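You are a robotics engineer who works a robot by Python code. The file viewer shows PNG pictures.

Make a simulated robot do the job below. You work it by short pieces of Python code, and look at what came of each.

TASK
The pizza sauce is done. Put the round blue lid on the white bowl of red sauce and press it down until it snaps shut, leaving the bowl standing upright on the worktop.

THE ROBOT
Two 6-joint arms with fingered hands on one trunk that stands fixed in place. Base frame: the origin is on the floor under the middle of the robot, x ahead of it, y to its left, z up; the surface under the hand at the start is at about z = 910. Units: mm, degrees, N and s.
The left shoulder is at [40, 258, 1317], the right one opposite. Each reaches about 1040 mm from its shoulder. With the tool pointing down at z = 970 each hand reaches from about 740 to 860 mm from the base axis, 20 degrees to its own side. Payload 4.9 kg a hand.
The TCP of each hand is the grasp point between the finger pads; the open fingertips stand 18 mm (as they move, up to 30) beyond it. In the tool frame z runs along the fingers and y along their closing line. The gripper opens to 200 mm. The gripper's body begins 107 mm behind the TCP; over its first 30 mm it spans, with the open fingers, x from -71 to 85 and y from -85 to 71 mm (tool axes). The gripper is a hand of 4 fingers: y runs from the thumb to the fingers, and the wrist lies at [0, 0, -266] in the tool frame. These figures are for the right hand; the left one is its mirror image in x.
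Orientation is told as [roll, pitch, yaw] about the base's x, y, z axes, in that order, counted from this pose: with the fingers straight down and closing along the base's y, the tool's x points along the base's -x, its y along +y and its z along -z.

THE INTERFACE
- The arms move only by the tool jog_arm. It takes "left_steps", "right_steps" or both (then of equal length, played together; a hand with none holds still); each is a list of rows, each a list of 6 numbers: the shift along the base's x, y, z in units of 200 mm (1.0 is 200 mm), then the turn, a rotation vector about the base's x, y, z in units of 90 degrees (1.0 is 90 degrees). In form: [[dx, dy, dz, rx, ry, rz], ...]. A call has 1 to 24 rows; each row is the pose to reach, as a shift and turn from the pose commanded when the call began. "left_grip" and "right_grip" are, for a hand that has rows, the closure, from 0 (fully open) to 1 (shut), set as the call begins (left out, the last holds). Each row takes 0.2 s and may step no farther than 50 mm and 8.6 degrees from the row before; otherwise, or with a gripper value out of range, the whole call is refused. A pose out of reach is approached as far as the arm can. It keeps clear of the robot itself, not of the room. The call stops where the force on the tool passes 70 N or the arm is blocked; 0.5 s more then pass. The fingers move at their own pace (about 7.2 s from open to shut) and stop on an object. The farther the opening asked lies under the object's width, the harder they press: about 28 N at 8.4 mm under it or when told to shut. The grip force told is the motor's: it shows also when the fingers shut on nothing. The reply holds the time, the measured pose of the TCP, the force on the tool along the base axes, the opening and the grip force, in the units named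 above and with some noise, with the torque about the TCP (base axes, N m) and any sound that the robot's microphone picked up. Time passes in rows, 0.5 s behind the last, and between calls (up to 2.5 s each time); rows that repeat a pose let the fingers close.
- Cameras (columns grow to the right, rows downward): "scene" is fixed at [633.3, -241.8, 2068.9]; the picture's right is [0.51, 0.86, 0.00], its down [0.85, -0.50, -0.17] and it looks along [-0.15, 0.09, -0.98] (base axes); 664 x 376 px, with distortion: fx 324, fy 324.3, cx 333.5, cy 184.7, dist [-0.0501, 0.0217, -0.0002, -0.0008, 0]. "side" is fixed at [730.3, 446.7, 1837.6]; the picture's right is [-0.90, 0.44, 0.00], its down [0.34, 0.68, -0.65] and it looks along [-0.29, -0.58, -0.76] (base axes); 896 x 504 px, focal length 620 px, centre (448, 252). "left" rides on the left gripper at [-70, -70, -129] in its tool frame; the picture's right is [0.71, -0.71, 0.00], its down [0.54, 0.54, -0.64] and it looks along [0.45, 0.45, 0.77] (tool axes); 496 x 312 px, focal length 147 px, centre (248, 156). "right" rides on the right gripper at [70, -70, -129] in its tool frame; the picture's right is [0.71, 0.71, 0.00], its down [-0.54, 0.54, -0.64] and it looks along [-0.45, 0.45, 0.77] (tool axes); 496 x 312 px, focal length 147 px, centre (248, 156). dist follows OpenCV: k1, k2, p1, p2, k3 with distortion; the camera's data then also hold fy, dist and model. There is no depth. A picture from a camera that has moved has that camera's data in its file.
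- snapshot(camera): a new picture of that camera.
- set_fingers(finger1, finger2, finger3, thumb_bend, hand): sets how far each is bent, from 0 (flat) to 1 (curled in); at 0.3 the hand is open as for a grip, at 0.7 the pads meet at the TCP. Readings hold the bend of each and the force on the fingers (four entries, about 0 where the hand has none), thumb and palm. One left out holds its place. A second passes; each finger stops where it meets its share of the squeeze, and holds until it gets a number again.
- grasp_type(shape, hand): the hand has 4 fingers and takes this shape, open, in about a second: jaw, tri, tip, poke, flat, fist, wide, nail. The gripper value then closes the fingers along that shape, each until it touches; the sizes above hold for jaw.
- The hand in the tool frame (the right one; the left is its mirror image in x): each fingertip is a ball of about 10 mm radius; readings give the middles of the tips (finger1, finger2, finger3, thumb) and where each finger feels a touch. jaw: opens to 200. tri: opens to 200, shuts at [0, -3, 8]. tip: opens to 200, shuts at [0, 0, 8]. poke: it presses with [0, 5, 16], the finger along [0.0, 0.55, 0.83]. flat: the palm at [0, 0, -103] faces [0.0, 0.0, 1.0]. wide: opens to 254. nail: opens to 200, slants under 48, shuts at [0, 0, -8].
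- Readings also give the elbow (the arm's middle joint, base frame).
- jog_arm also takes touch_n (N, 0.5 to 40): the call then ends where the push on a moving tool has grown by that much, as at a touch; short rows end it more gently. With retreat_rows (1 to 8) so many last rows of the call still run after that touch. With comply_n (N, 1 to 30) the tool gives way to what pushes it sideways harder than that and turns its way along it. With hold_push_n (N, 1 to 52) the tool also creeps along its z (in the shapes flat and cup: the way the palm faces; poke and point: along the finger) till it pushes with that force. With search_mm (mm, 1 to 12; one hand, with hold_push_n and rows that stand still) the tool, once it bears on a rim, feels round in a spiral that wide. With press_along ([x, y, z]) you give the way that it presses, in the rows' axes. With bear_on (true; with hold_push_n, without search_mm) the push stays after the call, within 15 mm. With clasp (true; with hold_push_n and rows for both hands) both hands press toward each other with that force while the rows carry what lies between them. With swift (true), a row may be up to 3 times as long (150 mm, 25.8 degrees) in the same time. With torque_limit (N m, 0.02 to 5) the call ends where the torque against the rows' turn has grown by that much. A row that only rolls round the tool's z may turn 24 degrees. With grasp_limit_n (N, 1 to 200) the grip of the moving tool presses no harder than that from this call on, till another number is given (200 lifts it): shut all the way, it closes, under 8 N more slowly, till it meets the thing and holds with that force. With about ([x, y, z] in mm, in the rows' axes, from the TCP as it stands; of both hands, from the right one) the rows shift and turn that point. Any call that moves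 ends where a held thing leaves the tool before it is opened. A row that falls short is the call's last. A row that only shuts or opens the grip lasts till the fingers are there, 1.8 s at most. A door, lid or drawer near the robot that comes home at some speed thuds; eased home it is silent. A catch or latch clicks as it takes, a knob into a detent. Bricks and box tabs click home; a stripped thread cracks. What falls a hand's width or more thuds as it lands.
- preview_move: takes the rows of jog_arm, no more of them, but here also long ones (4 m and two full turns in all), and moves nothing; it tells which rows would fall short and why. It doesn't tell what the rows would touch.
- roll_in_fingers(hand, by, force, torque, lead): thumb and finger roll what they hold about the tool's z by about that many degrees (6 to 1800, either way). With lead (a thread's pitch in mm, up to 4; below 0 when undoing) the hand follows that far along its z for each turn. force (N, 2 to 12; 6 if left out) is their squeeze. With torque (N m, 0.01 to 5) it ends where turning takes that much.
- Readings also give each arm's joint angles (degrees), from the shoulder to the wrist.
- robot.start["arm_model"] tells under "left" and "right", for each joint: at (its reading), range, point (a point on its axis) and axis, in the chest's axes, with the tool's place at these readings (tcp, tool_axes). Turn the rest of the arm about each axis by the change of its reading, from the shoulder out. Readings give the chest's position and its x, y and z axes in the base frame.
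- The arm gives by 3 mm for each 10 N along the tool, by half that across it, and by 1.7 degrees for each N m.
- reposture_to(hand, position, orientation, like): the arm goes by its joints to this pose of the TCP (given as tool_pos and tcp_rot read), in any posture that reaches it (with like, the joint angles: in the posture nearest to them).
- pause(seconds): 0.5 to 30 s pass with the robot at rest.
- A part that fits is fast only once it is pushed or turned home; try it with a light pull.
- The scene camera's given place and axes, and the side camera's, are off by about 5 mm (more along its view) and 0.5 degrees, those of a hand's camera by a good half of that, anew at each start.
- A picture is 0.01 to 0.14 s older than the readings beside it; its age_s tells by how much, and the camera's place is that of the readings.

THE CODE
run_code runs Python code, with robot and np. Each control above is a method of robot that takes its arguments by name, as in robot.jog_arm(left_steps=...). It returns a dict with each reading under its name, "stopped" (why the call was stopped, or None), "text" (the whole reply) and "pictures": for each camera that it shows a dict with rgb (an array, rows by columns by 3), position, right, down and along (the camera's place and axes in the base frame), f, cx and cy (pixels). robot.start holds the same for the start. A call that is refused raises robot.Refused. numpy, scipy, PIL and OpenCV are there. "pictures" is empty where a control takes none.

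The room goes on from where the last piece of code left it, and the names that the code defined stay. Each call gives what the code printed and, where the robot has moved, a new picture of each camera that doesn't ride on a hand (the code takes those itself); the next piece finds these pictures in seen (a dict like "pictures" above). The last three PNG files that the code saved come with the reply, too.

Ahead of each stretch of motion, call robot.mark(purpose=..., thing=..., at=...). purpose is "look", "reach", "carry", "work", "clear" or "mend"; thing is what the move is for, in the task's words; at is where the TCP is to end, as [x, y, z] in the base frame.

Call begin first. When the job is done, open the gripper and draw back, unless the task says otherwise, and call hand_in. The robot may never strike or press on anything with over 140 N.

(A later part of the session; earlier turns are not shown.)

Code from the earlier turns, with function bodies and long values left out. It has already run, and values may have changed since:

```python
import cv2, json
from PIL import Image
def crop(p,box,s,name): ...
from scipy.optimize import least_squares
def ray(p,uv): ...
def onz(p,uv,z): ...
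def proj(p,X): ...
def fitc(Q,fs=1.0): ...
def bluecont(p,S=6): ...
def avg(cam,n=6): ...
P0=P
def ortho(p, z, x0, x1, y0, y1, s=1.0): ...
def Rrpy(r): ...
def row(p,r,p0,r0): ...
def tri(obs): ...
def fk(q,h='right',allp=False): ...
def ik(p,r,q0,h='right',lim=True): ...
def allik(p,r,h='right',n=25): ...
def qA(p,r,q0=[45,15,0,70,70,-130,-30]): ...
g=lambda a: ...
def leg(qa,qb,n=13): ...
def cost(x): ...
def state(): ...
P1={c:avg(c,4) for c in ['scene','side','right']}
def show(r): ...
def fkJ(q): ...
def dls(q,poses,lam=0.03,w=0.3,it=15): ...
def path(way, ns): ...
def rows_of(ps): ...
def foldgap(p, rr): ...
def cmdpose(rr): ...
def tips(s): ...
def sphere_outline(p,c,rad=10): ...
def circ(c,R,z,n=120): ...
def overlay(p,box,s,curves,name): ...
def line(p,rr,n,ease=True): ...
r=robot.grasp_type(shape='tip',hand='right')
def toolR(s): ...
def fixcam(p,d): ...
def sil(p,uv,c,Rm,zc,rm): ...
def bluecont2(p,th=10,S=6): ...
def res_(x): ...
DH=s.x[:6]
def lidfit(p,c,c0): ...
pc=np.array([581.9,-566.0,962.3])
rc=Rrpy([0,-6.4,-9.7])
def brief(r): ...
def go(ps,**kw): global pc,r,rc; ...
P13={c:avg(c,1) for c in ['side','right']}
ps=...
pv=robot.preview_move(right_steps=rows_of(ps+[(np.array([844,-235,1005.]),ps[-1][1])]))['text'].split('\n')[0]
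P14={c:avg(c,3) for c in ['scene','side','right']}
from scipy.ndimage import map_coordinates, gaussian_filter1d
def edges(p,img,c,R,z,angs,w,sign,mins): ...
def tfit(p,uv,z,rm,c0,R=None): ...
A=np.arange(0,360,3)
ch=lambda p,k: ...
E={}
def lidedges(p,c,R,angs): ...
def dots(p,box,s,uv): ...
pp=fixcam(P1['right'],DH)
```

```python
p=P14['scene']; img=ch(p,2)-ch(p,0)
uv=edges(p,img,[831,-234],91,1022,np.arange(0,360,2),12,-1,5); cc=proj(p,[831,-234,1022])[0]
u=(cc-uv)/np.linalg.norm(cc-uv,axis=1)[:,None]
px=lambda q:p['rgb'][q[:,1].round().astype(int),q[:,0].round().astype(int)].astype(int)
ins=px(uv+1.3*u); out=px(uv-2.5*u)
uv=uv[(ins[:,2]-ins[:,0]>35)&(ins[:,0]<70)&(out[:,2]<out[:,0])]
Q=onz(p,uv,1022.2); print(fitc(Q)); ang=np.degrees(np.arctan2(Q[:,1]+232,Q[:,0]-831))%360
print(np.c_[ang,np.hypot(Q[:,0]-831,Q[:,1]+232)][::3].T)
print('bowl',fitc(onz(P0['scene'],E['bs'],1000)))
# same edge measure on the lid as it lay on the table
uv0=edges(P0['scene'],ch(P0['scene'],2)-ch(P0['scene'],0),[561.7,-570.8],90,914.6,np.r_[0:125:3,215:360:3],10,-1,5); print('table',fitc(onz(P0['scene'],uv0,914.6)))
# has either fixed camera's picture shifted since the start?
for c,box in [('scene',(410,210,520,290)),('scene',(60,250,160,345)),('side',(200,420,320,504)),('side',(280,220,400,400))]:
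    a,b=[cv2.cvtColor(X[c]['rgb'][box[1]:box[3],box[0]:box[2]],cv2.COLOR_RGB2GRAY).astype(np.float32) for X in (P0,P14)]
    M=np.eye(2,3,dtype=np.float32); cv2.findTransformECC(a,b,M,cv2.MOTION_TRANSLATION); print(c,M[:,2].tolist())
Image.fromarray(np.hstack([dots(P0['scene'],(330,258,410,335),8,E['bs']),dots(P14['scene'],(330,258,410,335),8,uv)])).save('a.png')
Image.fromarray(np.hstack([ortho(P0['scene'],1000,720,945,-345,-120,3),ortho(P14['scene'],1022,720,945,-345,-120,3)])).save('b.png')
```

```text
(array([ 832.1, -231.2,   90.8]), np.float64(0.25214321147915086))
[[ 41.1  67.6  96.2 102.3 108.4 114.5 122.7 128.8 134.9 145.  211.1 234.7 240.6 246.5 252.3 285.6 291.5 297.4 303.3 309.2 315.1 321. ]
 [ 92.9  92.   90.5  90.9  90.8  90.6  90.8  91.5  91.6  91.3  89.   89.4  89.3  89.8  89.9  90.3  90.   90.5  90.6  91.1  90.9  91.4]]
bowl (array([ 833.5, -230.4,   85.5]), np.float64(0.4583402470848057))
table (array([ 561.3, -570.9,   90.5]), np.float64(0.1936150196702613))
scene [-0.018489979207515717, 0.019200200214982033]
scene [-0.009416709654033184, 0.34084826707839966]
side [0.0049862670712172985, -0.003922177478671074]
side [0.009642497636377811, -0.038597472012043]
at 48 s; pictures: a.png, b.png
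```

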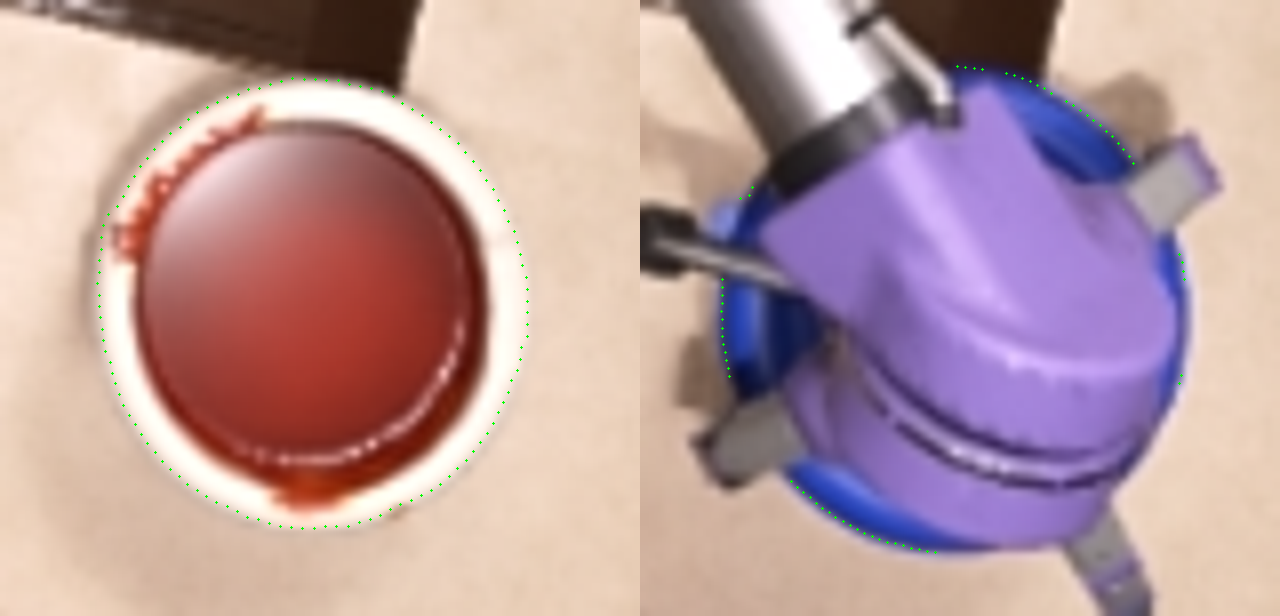

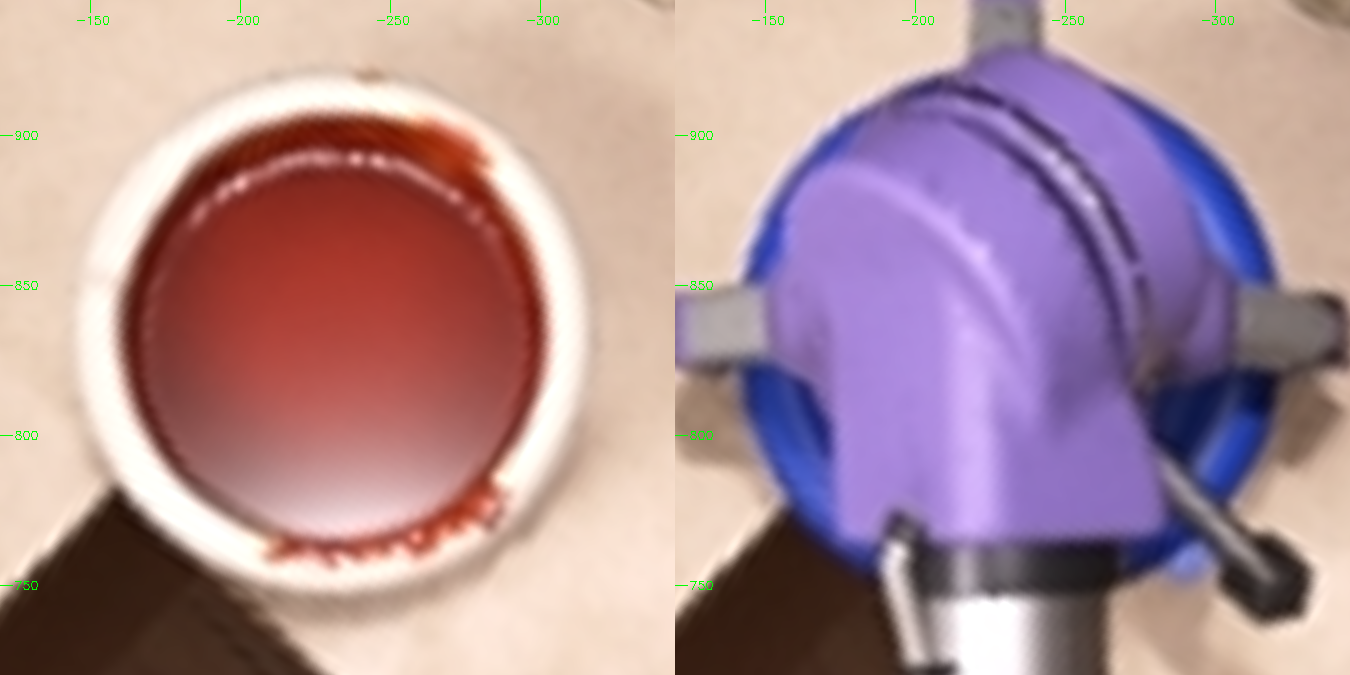

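```python
robot.mark(purpose='carry',thing='round blue lid',at=[844,-234,1017])
zs=[1032,1028,1025,1022.5,1020,1018,1016,1014,1012,1010]
ps=[(np.array([842+1.8*min(1,(k+1)/2),-235+0.8*min(1,(k+1)/2),z]),rc) for k,z in enumerate(zs)]
go(ps,touch_n=3); print(tips(r),r['right_joint angles'])
S15=r; P15={c:avg(c,3) for c in ['scene','side','right']}
overlay(P15['right'],(60,0,440,250),3,[],'a.png')
overlay(P15['side'],(110,240,290,410),6,[],'b.png')
def lidpos(PP,z):
    p=PP['scene']; img=ch(p,2)-ch(p,0)
    uv=edges(p,img,[833,-231],91,z,np.arange(0,360,2),12,-1,5); cc=proj(p,[833,-231,z])[0]
    u=(cc-uv)/np.linalg.norm(cc-uv,axis=1)[:,None]
    px=lambda q:p['rgb'][q[:,1].round().astype(int),q[:,0].round().astype(int)].astype(int)
    ins=px(uv+1.3*u); out=px(uv-2.5*u); uv=uv[(ins[:,2]-ins[:,0]>35)&(ins[:,0]<70)&(out[:,2]<out[:,0])]
    a=fitc(onz(p,uv,z))
    p=PP['side']; uv=edges(p,ch(p,0),[844,-238],91,z,A,9,1,8); cc=proj(p,[844,-238,z])[0]
    ins=px(uv+(cc-uv)/np.linalg.norm(cc-uv,axis=1)[:,None]*1.8); uv=uv[(ins[:,2]-ins[:,0]>35)&(ins[:,0]<70)]
    print('z',z,'scene',a,'side',tfit(p,uv,z,7.5,[844,-237]))
lidpos(P15,r['right_tool_pos'][2]-13.9)
```

```text
t 50.8 | tool_pos [843.4, -234.0, 1012.5] | tcp_rot [0.2, -7.4, -0.1] | contact_force [0.4, -1.4, 0.6] | moment [0.05, 0.0, -0.04] | width 182.2 | gripper_force 4.7 | finger forces [0.0, 4.1, 0.1, 0.0, 4.8, 0.0] | fingertips [[122.2, 0.1, 3.6], [-0.5, 96.3, 7.8], [-121.5, 0.4, 4.2], [-0.6, -99.8, 7.8]] | touch [None, [-0.3, 87.6, 10.1], None, [0.6, -92.2, 10.0]] | stopped in row 10 (right hand): the force on the tool changed by as much as was asked; the commanded pose now lies on the row's line, as far along as the tool got 

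[[ 722.7 -233.7  993.2]
 [ 845.  -137.7 1005.2]
 [ 964.4 -233.8 1024. ]
 [ 844.9 -333.8 1004.5]] [77.4, -1.8, 0.0, 18.7, 33.9, -107.7, -53.8]
z 998.6 scene (array([ 835.5, -230.2,   90.8]), np.float64(0.305738403576882)) side (array([ 840.2, -230.3,   99.8]), 1.46, 87)
at 51 s; pictures: scene, side, a.png, b.png
```

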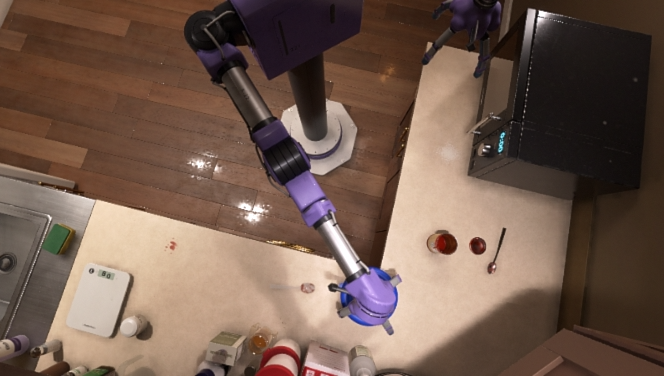

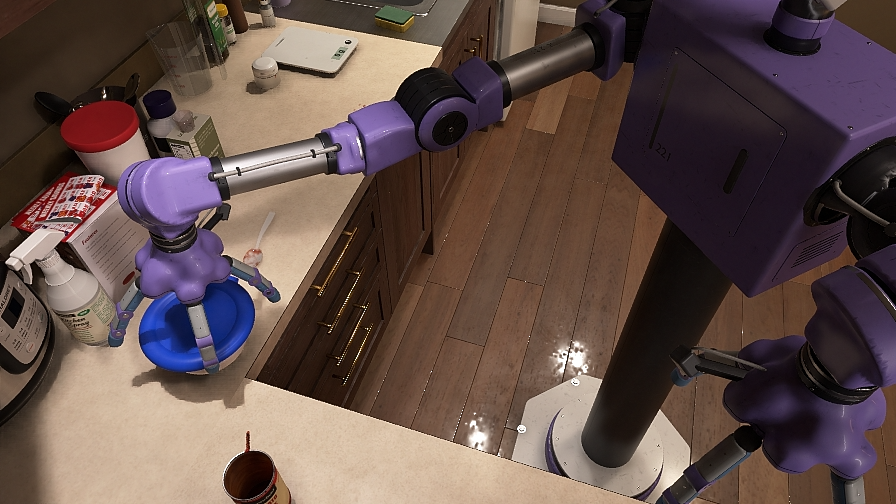

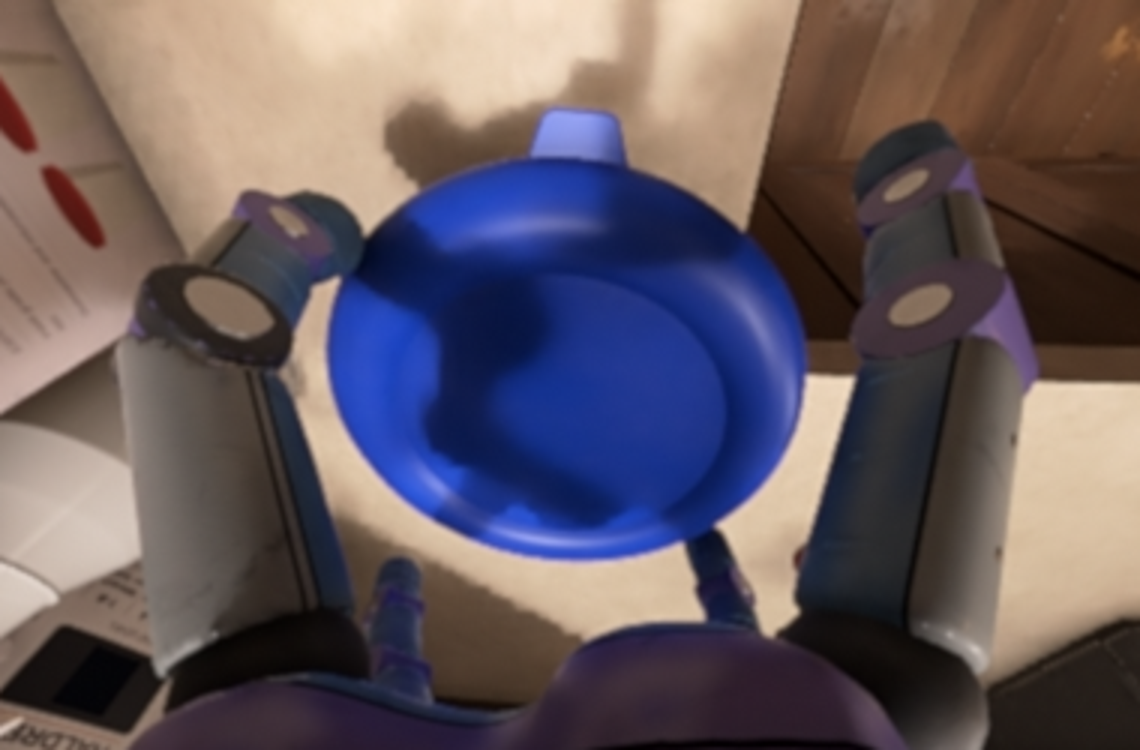

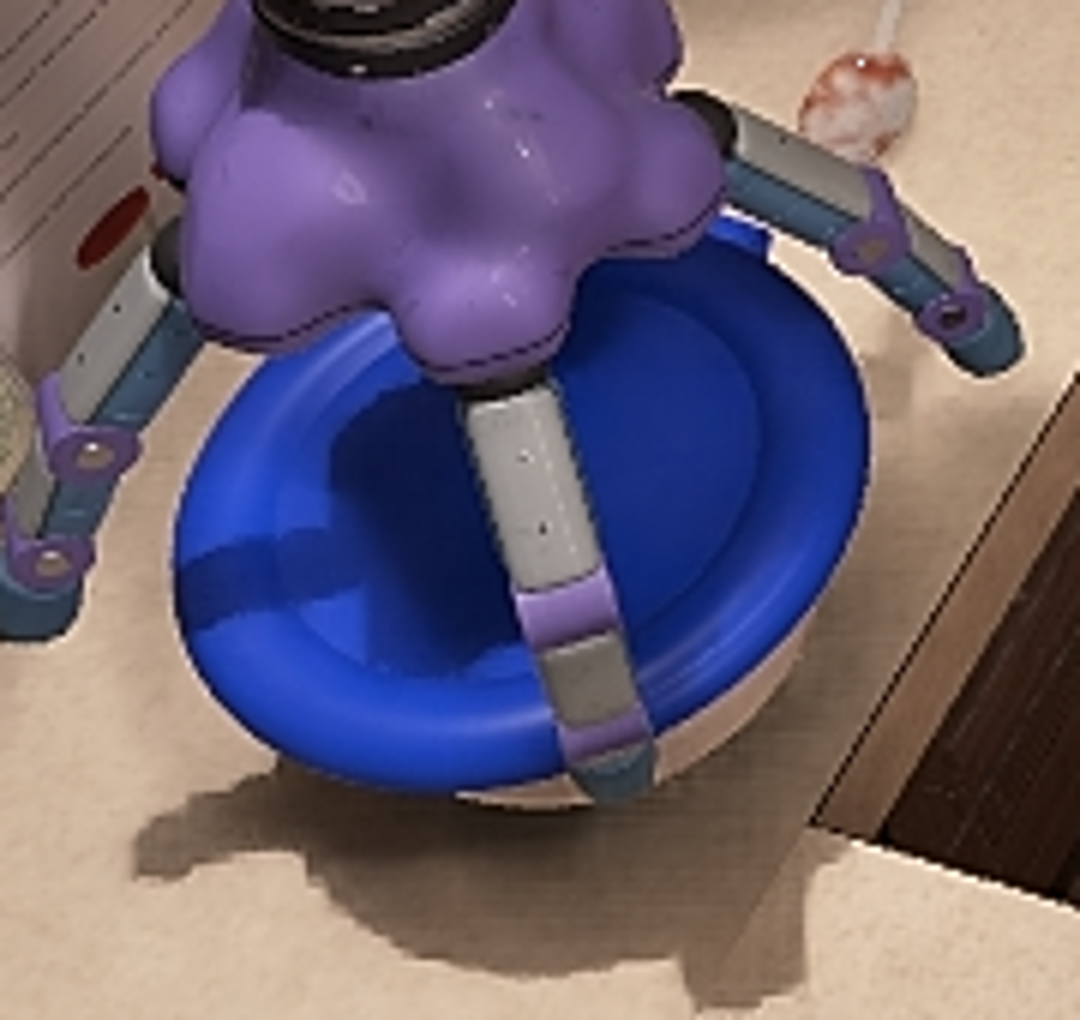

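```python
cp,cr=cmdpose(r); print(cp,cr); pc=np.array([843.8,-234.2,cp[2]])
robot.mark(purpose='reach',thing='round blue lid',at=[843,-235,1022])
go([(pc,rc)]+line([842.5,-235,1033],[0,-7.8,0],4),right_grip=0.02)
assert r['right_gripper_force']<1 and r['right_width']>188
P16={c:avg(c,2) for c in ['scene','side','right']}; S16=r
r=robot.set_fingers(finger2=0.52,thumb_bend=0.52,hand='right'); brief(r); print(tips(r))
P17={c:avg(c,3) for c in ['scene','side','right']}; S17=r
def lidside(p,z):
    c=bluecont(p); c=c[::len(c)//240]; cc=proj(p,[844,-237,z])[0]; u=(cc-c)/np.linalg.norm(cc-c,axis=1)[:,None]
    px=lambda q:p['rgb'][q[:,1].round().astype(int),q[:,0].round().astype(int)].astype(int)
    ins=px(c+2*u); c=c[(ins[:,0]<60)&(np.abs(np.hypot(*(onz(p,c,z)[:,:2]-[844,-237]).T)-92)<7)]
    return tfit(p,c,z,7.5,[844,-237])
print(lidside(P14['side'],1022.2),lidside(P15['side'],998.6),lidside(P17['side'],998.6))
overlay(P17['right'],(60,0,440,250),3,[],'a.png')
overlay(P17['side'],(110,240,290,410),6,[],'b.png')
```

```text
[ 843.9 -234.2 1011.5] [ 0.  -7.5 -0.1]
t 52.8 | tool_pos [842.3, -234.3, 1035.0] | tcp_rot [-0.3, -7.8, 0.1] | contact_force [-0.7, 0.1, 0.5] | moment [0.0, -0.02, 0.04] | width 195.9 | gripper_force 0.0 | finger forces [0.0, 0.0, 0.1, 0.1, 0.1, 0.0] | fingertips [[144.8, 0.3, -12.8], [0.4, 107.6, 8.1], [-146.2, 0.0, -13.6], [0.3, -106.8, 8.9]] |  

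t 54.1 | tool_pos [842.2, -234.5, 1034.5] | tcp_rot [-0.3, -7.8, 0.1] | contact_force [-0.2, 0.7, -0.3] | mean force [0.1, -0.08, 0.01] | moment [0.02, 0.01, -0.01] | width 157.4 | gripper_force 0.0 | finger forces [0.1, 0.0, 0.0, 0.0, 0.1, 0.0] | fingertips [[144.8, 0.3, -12.8], [-0.4, 94.0, 10.9], [-146.2, 0.0, -13.6], [0.2, -88.4, 13.5]] |  

[[ 697.  -234.4 1027.5]
 [ 844.  -140.6 1023.3]
 [ 985.2 -234.2 1067.8]
 [ 843.9 -323.  1021.6]]
(array([ 842.1, -237.1,   90.1]), 0.34, 86) (array([ 842.2, -229.2,  100. ]), 1.38, 82) (array([ 843.7, -228.6,  100. ]), 1.05, 100)
at 54 s; pictures: scene, side, a.png, b.png
```

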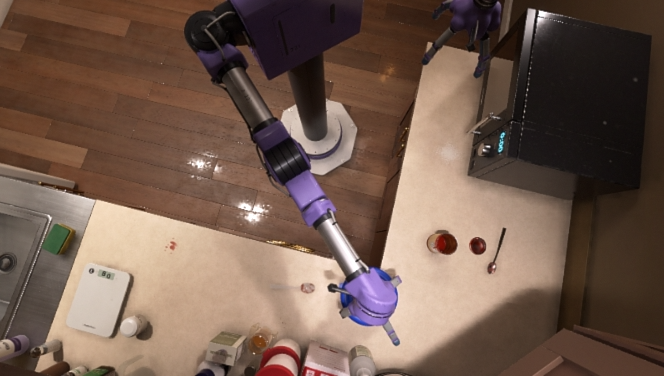

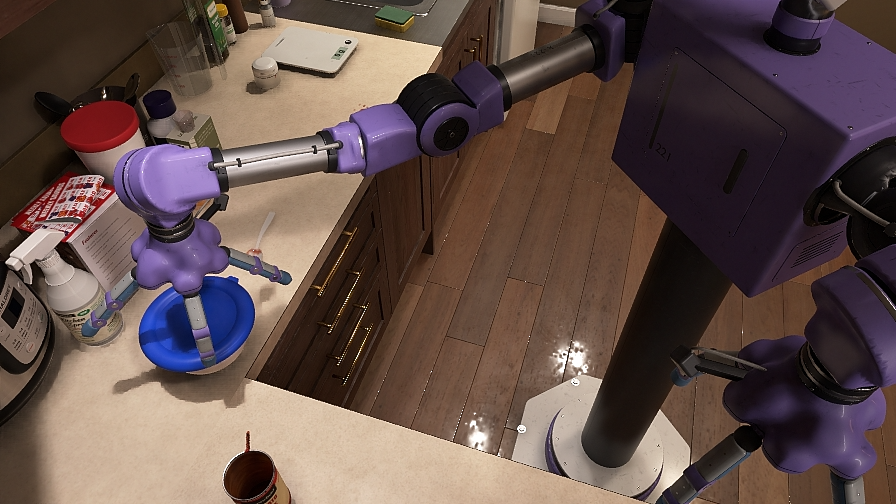

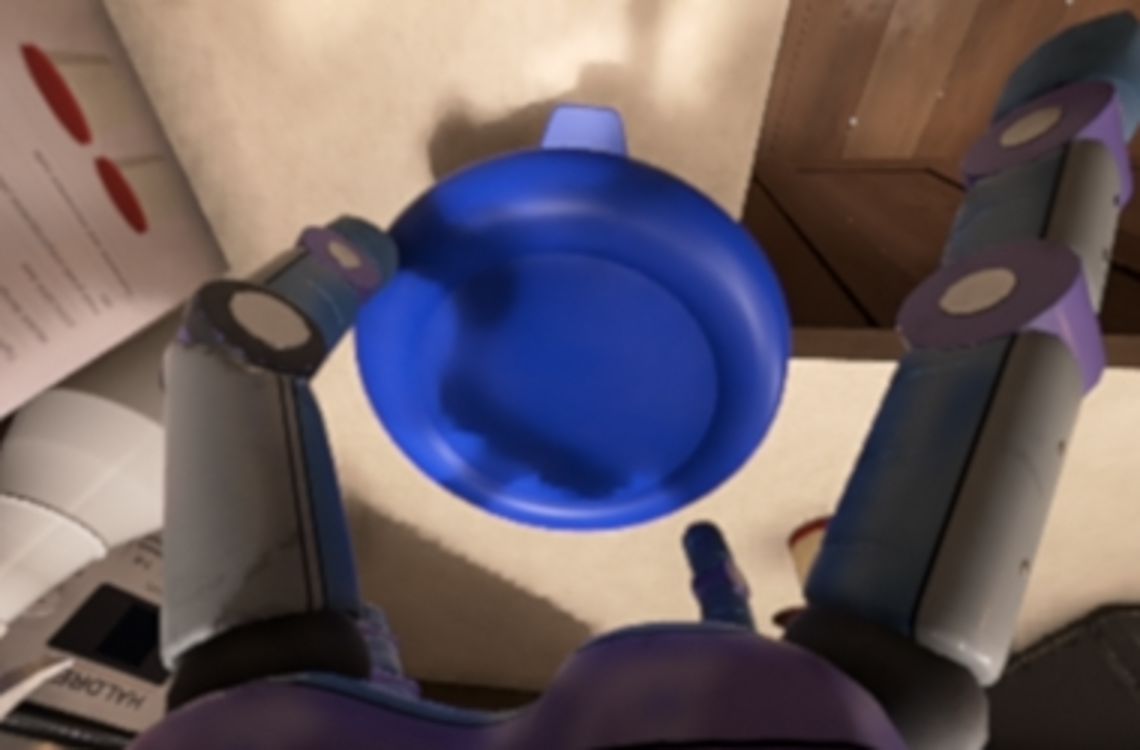

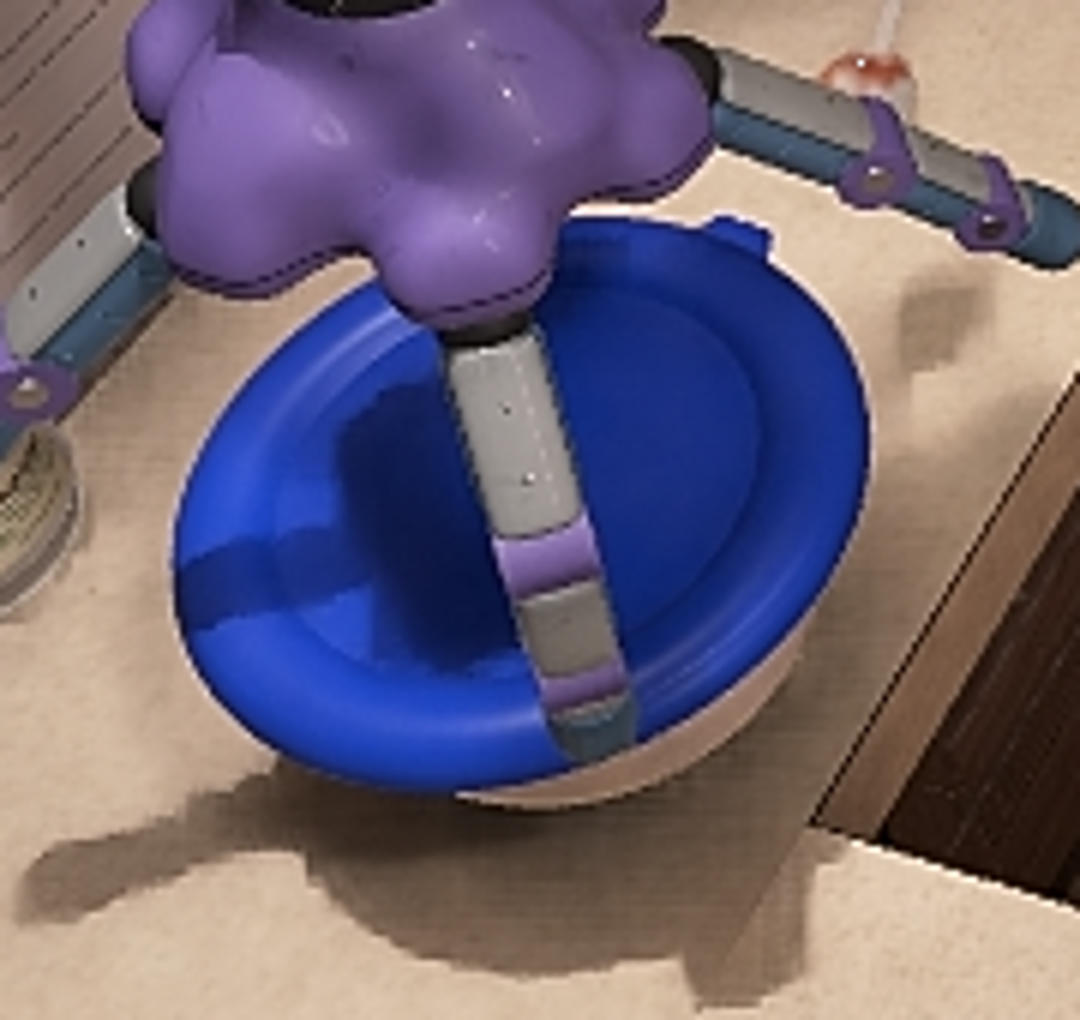

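```python
print(r['right_bend'],r['right_shape'])
print(robot.preview_move(right_steps=[[0]*6])['text'])
print(robot.preview_move(right_steps=rows_of([(np.array([842.5,-235,z]),rc) for z in (1015,1000,990)]))['text'])
def lidside(p,z):
    c=bluecont(p); c=c[::len(c)//240]; cc=proj(p,[844,-237,z])[0]; u=(cc-c)/np.linalg.norm(cc-c,axis=1)[:,None]
    px=lambda q:p['rgb'][q[:,1].round().astype(int),q[:,0].round().astype(int)].astype(int)
    ins=px(c+2*u); c=c[(ins[:,0]<60)&(np.abs(np.hypot(*(onz(p,c,z)[:,:2]-[844,-237]).T)-92)<7)]
    s=least_squares(lambda a:sil(p,c,a[:2],90.1-7.5,z,7.5),[844,-237],loss='cauchy',f_scale=0.6,bounds=([839,-242],[849,-232]))
    return s.x.round(1),round(float(np.median(np.abs(s.fun))),2),len(c)
print(lidside(P14['side'],1022.2),lidside(P15['side'],998.6),lidside(P17['side'],998.6))
p=avg('right',1); overlay(p,(60,0,440,250),3,[],'a.png')
```

```text
[0.0, 0.36, 0.0, 0.34] fingers
every row is in reach
right fingertips at the last pose, as now bent (base frame): [[697.0, -234.0, 1027.0], [844.0, -141.0, 1022.0], [986.0, -235.0, 1066.0], [844.0, -324.0, 1020.0]]
every row is in reach
right fingertips at the last pose, as now bent (base frame): [[697.0, -234.0, 984.0], [844.0, -141.0, 979.0], [986.0, -235.0, 1023.0], [844.0, -324.0, 977.0]]
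(array([ 842.1, -237.1]), 0.34, 86) (array([ 845.1, -237.9]), 0.42, 82) (array([ 845.1, -238.3]), 0.47, 100)
at 54 s; pictures: scene, side, a.png
```

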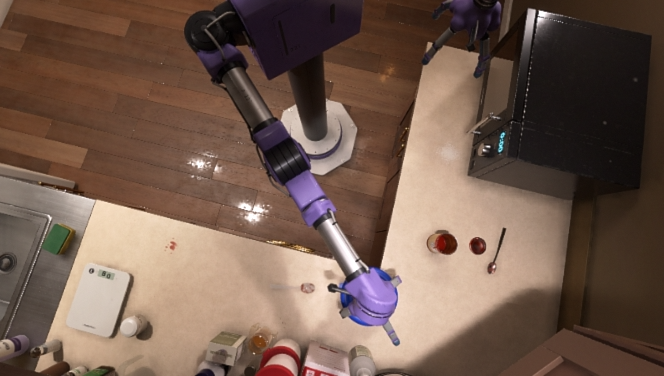

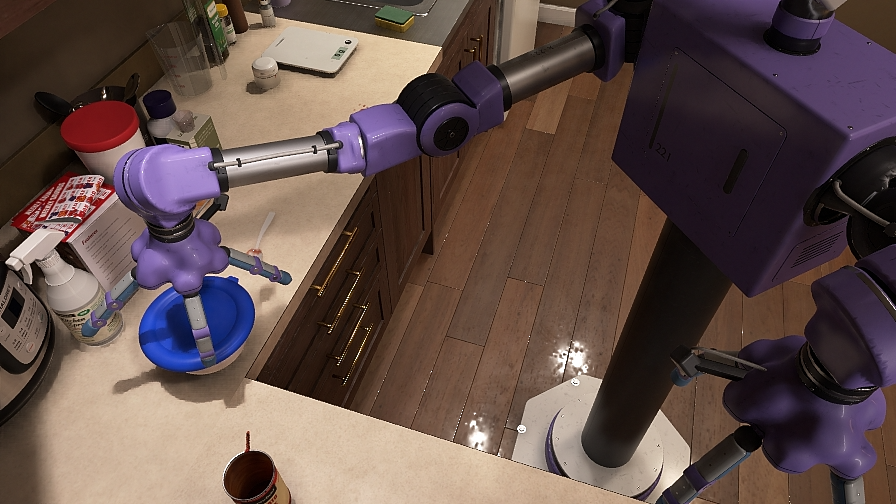

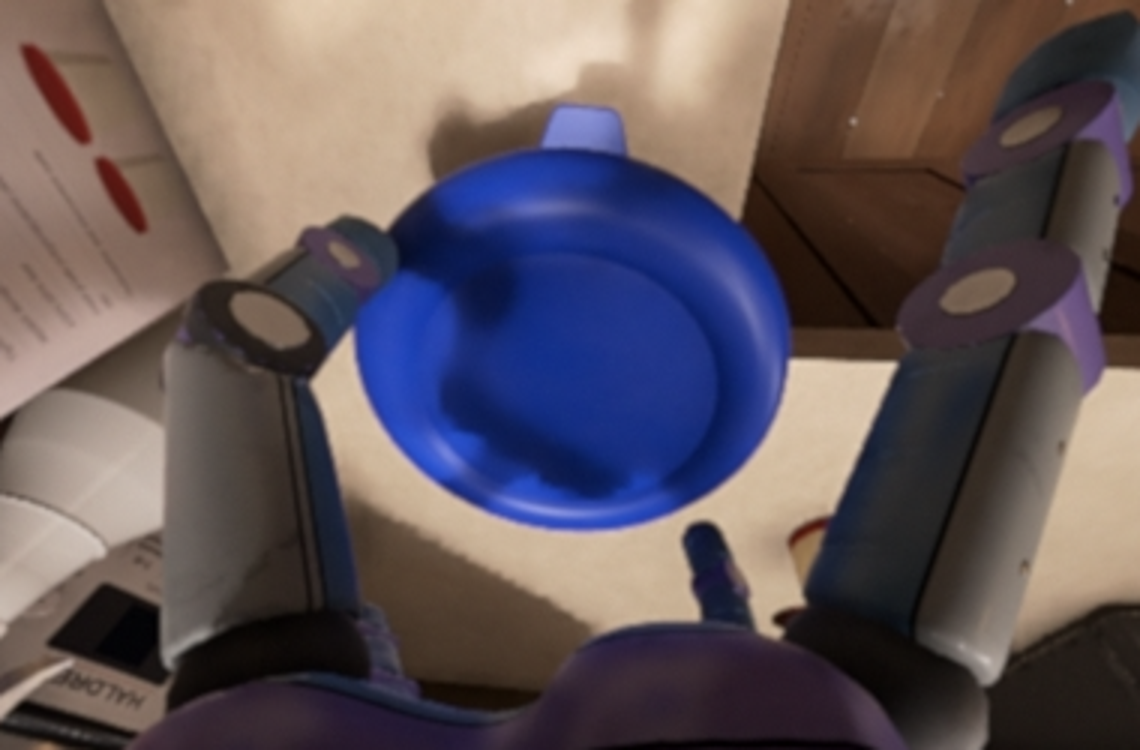

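```python
robot.mark(purpose='reach',thing='round blue lid',at=[843,-235,1022])
ps=[(pc+(np.array([842.5,-235.8,1027])-pc)*((k/12)**3),rc) for k in range(1,13)]
go(ps,right_grip=0.58); print(r['right_shape'],tips(r))
P18={c:avg(c,2) for c in ['side','right']}
overlay(P18['right'],(60,0,440,250),3,[],'a.png')
overlay(P18['side'],(110,240,290,410),6,[],'b.png')
```

```text
t 58.4 | tool_pos [842.3, -236.7, 1027.2] | tcp_rot [-0.3, -7.7, 0.1] | contact_force [0.2, 0.2, 0.7] | moment [0.02, 0.01, 0.03] | width 82.6 | gripper_force 0.0 | finger forces [0.0, 0.0, 0.0, 0.0, 0.1, 0.0] | fingertips [[146.4, -0.4, -13.5], [0.4, 51.2, 7.8], [-146.2, 0.0, -13.6], [-0.4, -51.4, 7.7]] |  

tip [[ 695.4 -237.3 1021. ]
 [ 842.9 -185.5 1019.2]
 [ 985.4 -236.4 1060.3]
 [ 843.8 -288.1 1019.9]]
at 58 s; pictures: scene, side, a.png, b.png
```

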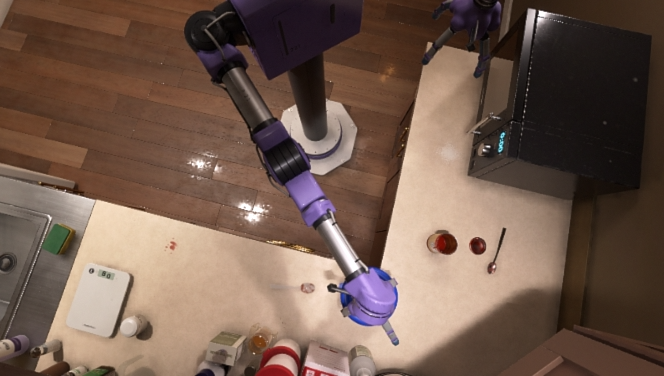

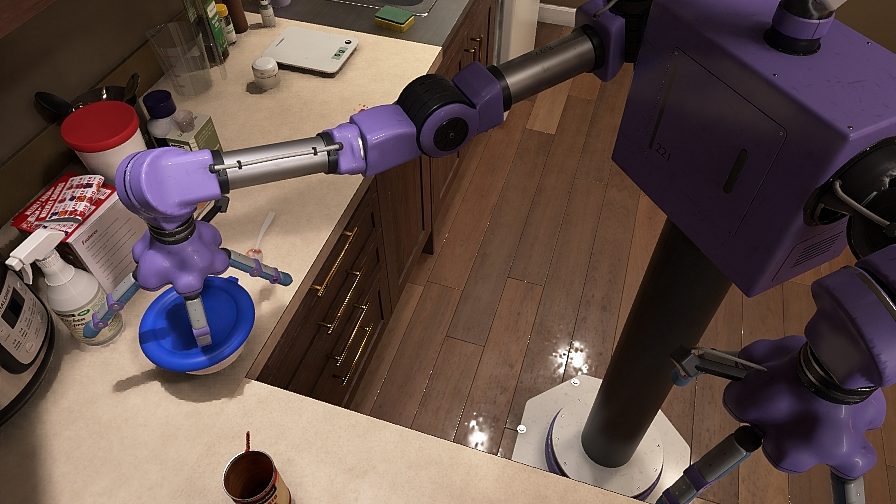

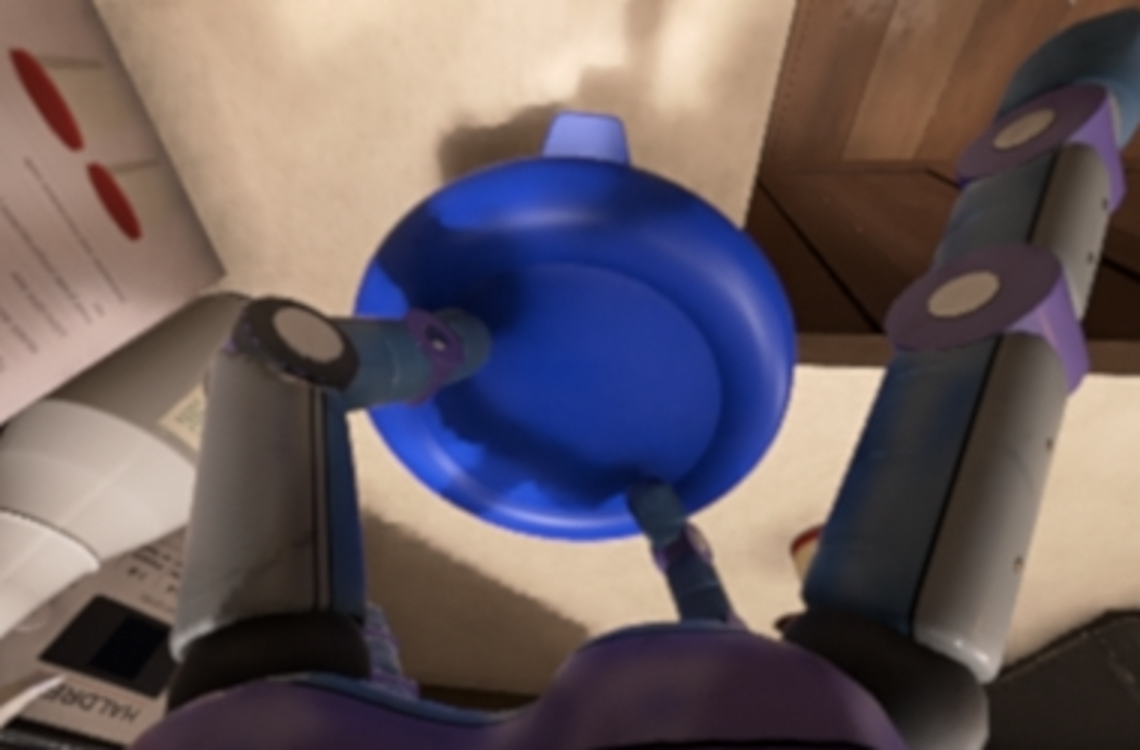

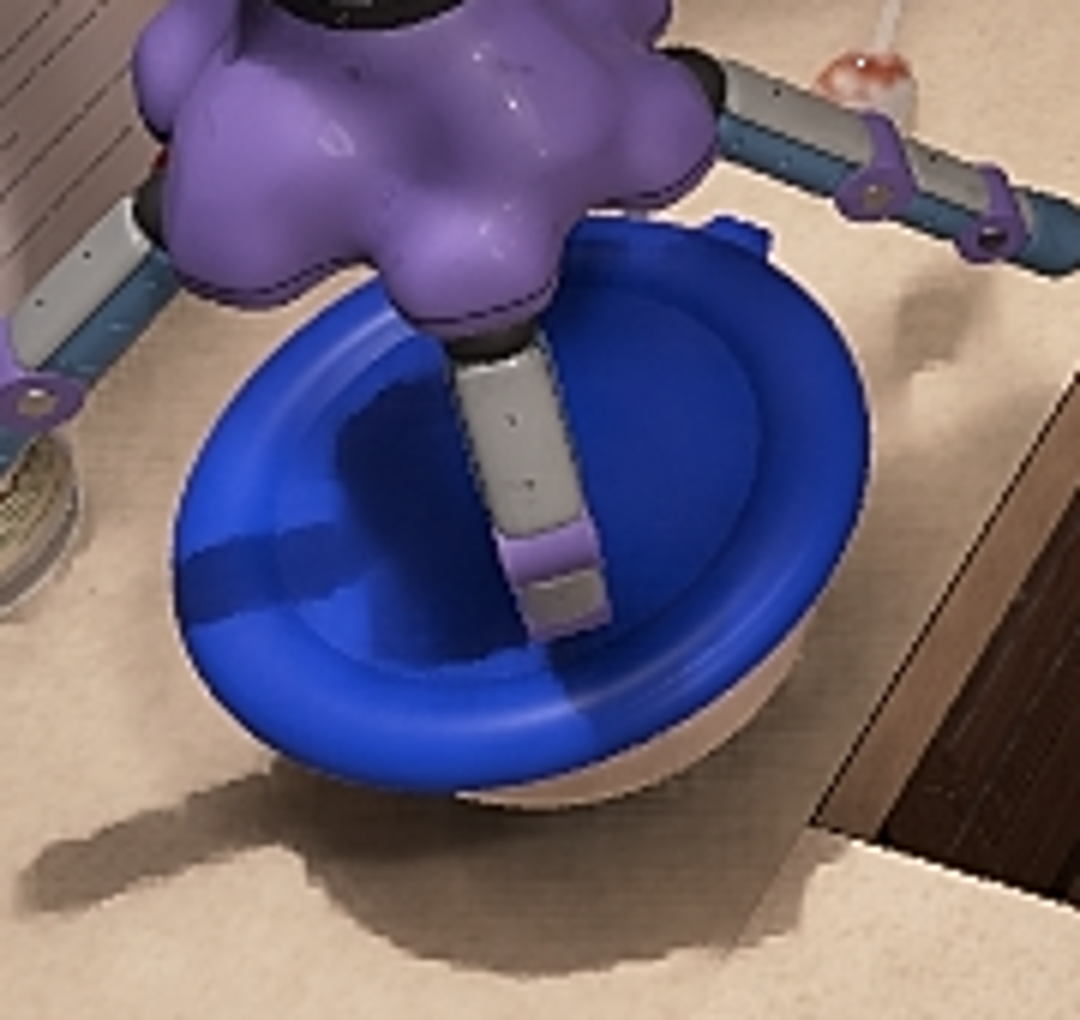

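```python
robot.mark(purpose='work',thing='round blue lid',at=[843,-236,1015])
r=robot.jog_arm(right_steps=[[0]*6]*10,hold_push_n=35,press_along=[0,0,-1]); brief(r); print(tips(r))
S19=r; P19={c:avg(c,3) for c in ['side','right']}
print(lidside(P18['side'],998.6),lidside(P19['side'],998.6))
overlay(P19['right'],(60,0,440,250),3,[],'a.png')
overlay(P19['side'],(110,240,290,410),6,[],'b.png')
```

```text
t 60.7 | tool_pos [845.2, -234.3, 1021.8] | tcp_rot [-0.3, -8.3, 0.0] | contact_force [-4.0, 1.2, 35.4] | mean force [-3.93, 0.27, 25.29] | moment [-0.07, 0.22, 0.05] | width 87.1 | gripper_force 5.0 | finger forces [0.0, 16.5, 0.0, 0.0, 17.6, 0.1] | fingertips [[122.7, -0.5, 2.9], [3.0, 49.7, 5.7], [-120.6, -0.4, 3.0], [0.2, -48.8, 7.9]] | touch [None, [8.1, 48.1, 17.3], None, [5.9, -51.6, 17.1]] | heard: snap 

[[ 724.2 -234.8 1001.2]
 [ 843.1 -184.6 1015.5]
 [ 965.  -234.7 1036.2]
 [ 846.1 -283.1 1014.2]]
(array([ 845.1, -238.1]), 0.42, 95) (array([ 845.4, -237.6]), 0.44, 115)
at 61 s; pictures: scene, side, a.png, b.png
```

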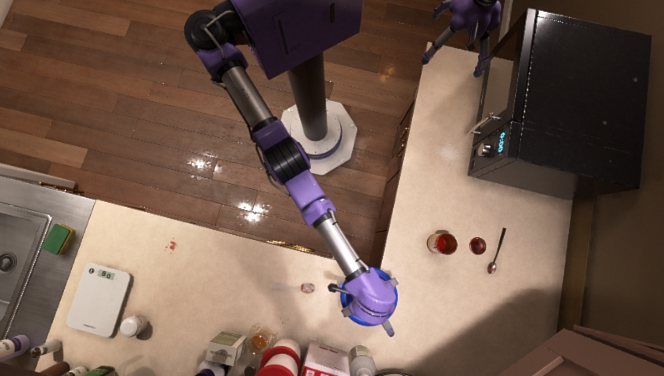

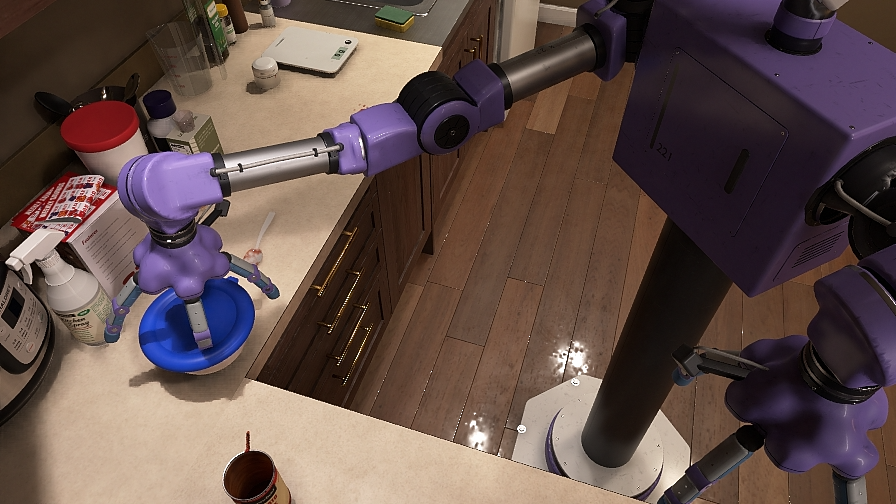

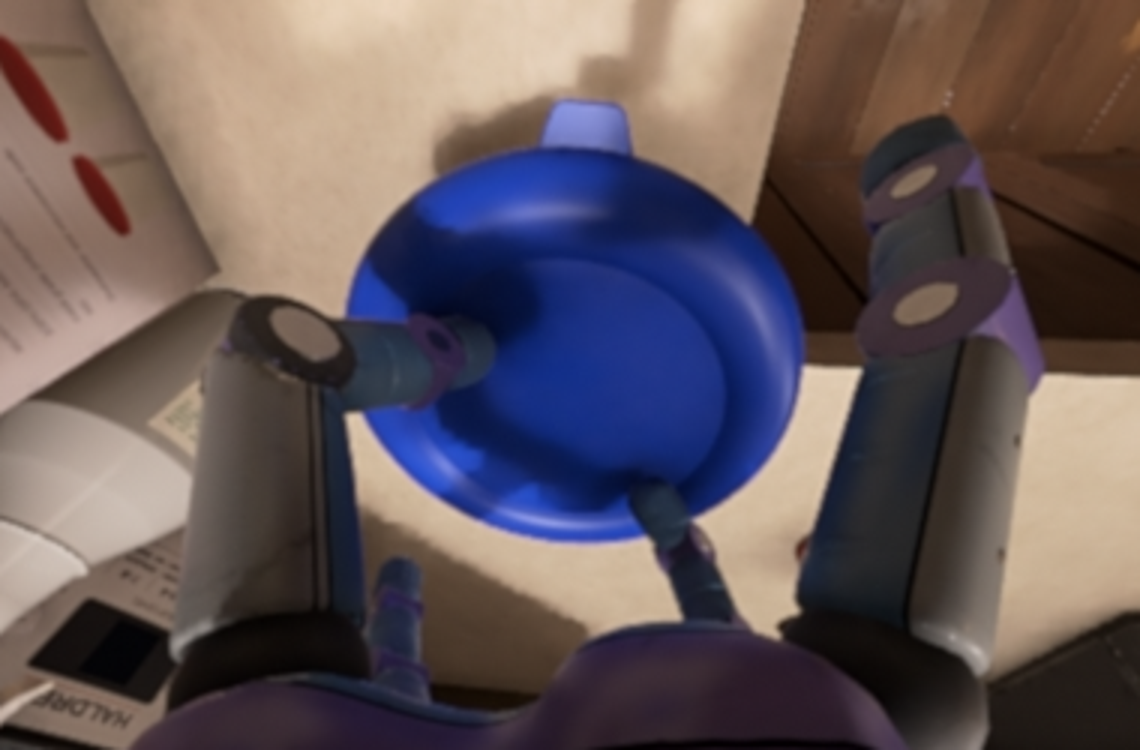

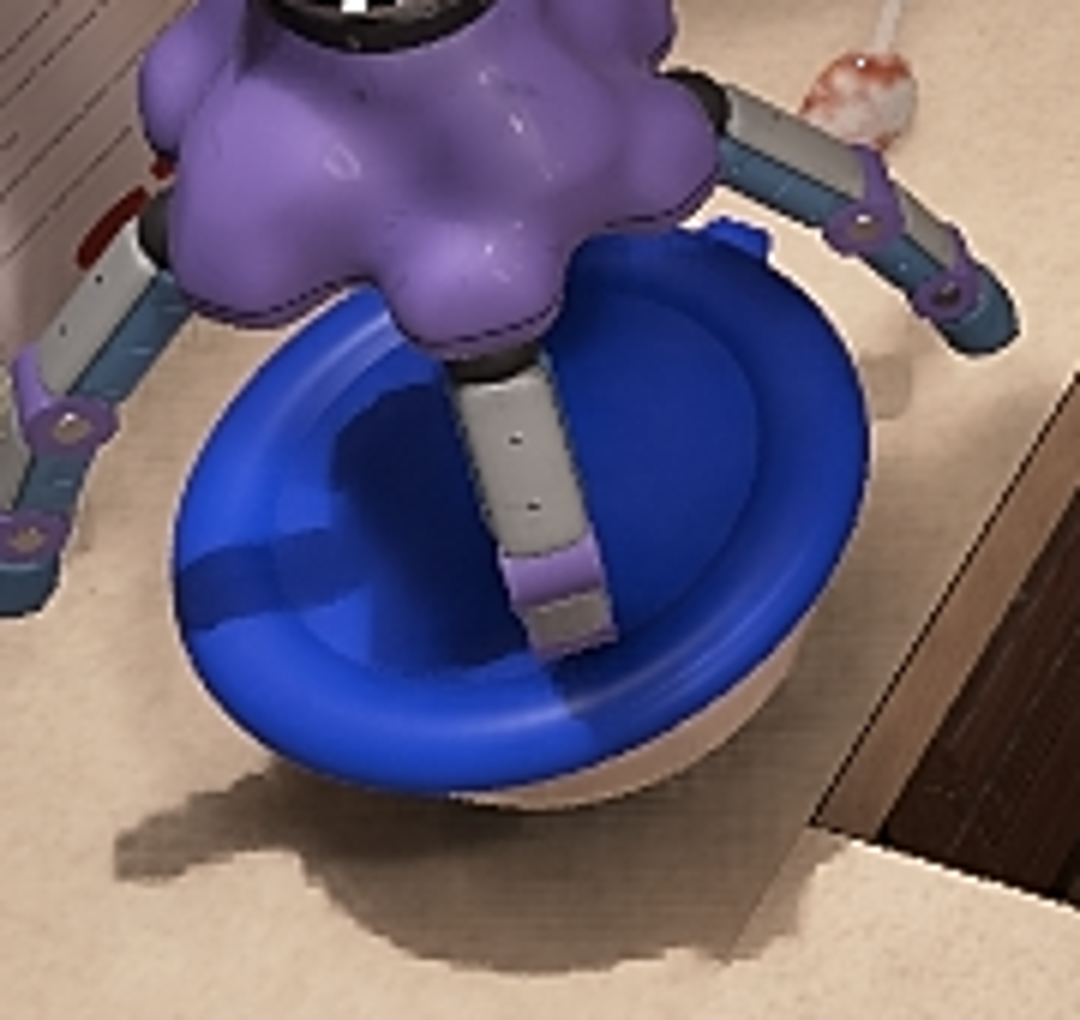

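```python
r=robot.jog_arm(right_steps=[[0]*6]*5,hold_push_n=48,press_along=[0,0,-1]); brief(r); print(tips(r))
S20=r; P20={c:avg(c,3) for c in ['side','right']}
print(lidside(P20['side'],998.6)); print(cmdpose(r))
def prof(p):
    out=[]
    for a in range(0,360,20):
        uv=edges(p,ch(p,0),[845,-238],92,998.6,np.arange(a-6,a+7,2),6,1,8)
        out.append(np.median(np.hypot(*(onz(p,uv,998.6)[:,:2]-[845,-238]).T)) if len(uv) else np.nan)
    return np.array(out)
print(np.arange(0,360,20.)); 
for X in (P17,P19,P20): print(prof(X['side']))
```

```text
t 61.9 | tool_pos [845.4, -234.1, 1021.4] | tcp_rot [-0.4, -8.5, -0.2] | contact_force [-7.1, 0.7, 47.4] | mean force [-6.49, 1.2, 44.71] | moment [-0.17, 0.31, -0.03] | width 88.6 | gripper_force 4.8 | finger forces [0.1, 22.8, 0.0, 0.0, 24.5, 0.0] | fingertips [[121.2, -0.2, 3.9], [2.3, 49.8, 5.3], [-120.6, -0.4, 3.0], [0.4, -48.4, 6.8]] | touch [None, [7.6, 47.5, 15.8], None, [6.0, -52.1, 17.5]] |  

[[ 726.1 -233.9  999.6]
 [ 844.1 -184.3 1015.5]
 [ 965.1 -234.9 1036.3]
 [ 845.8 -282.5 1014.9]]
(array([ 845.6, -237.6]), 0.49, 114)
(array([ 842.7, -235.9,  991.8]), array([-0.7, -7.8,  0. ]))
[  0.  20.  40.  60.  80. 100. 120. 140. 160. 180. 200. 220. 240. 260. 280. 300. 320. 340.]
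[90.8 90.4 90.8 90.8 92.  92.4 92.2 91.8 91.2 90.6 90.8 92.  94.  86.8 94.9 94.4 93.4 91.8]
[90.8 91.  91.2 91.3 92.8 92.6 92.4 91.8 91.  90.2 90.4 91.8 91.  93.   nan 94.  93.2 91.8]
[91.  91.  91.2 91.4 92.8 92.6 92.4 91.8 91.  90.2 90.4 91.8 92.4 91.   nan 93.8 93.2 91.8]
at 62 s; pictures: scene, side
```

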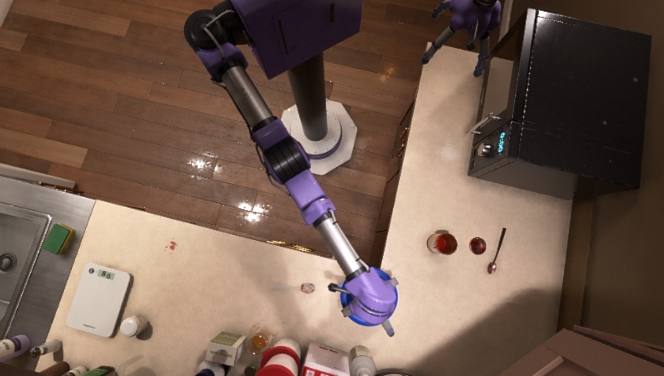

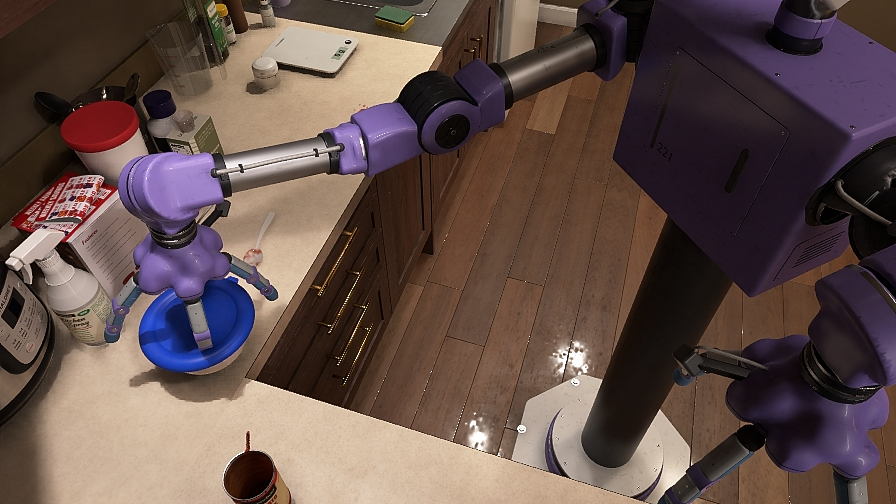

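```python
pc=np.array([842.5,-235.8,991.8]); rc=Rrpy([0,-7.8,0])
robot.mark(purpose='reach',thing='round blue lid',at=[844,-234,1009])
ps=line([843.8,-234.6,1032],[0,-7.8,0],5)
go(ps+[ps[-1]]*13,right_grip=0.0); print(tips(r))
P21={c:avg(c,3) for c in ['side','right']}; print(prof(P21['side']),lidside(P21['side'],998.6))
print(robot.preview_move(right_steps=[[0]*6])['text'])
```

```text
t 65.6 | tool_pos [843.4, -235.2, 1030.8] | tcp_rot [0.0, -7.8, -0.3] | contact_force [0.0, -0.5, 0.1] | mean force [-0.07, -0.02, 0.08] | moment [-0.01, 0.0, 0.0] | width 199.0 | gripper_force 0.1 | finger forces [0.1, 0.1, 0.1, 0.1, 0.0, 0.0] | fingertips [[145.3, -0.2, -13.1], [0.0, 110.2, 8.0], [-146.1, -0.1, -12.9], [0.4, -109.7, 7.8]] |  

[[ 697.7 -234.6 1024.1]
 [ 845.1 -125.  1022.9]
 [ 986.4 -236.  1063.4]
 [ 843.5 -344.9 1023. ]]
[93.4 96.2  nan  nan  nan 90.2 97.  94.8 90.2 87.1  nan 90.9 93.4 90.4 87.  88.  89.8 91.8] (array([ 847.6, -232. ]), 0.96, 107)
every row is in reach
right fingertips at the last pose, as now bent (base frame): [[698.0, -234.0, 1025.0], [845.0, -125.0, 1024.0], [987.0, -235.0, 1064.0], [845.0, -345.0, 1024.0]]
at 66 s; pictures: scene, side
```

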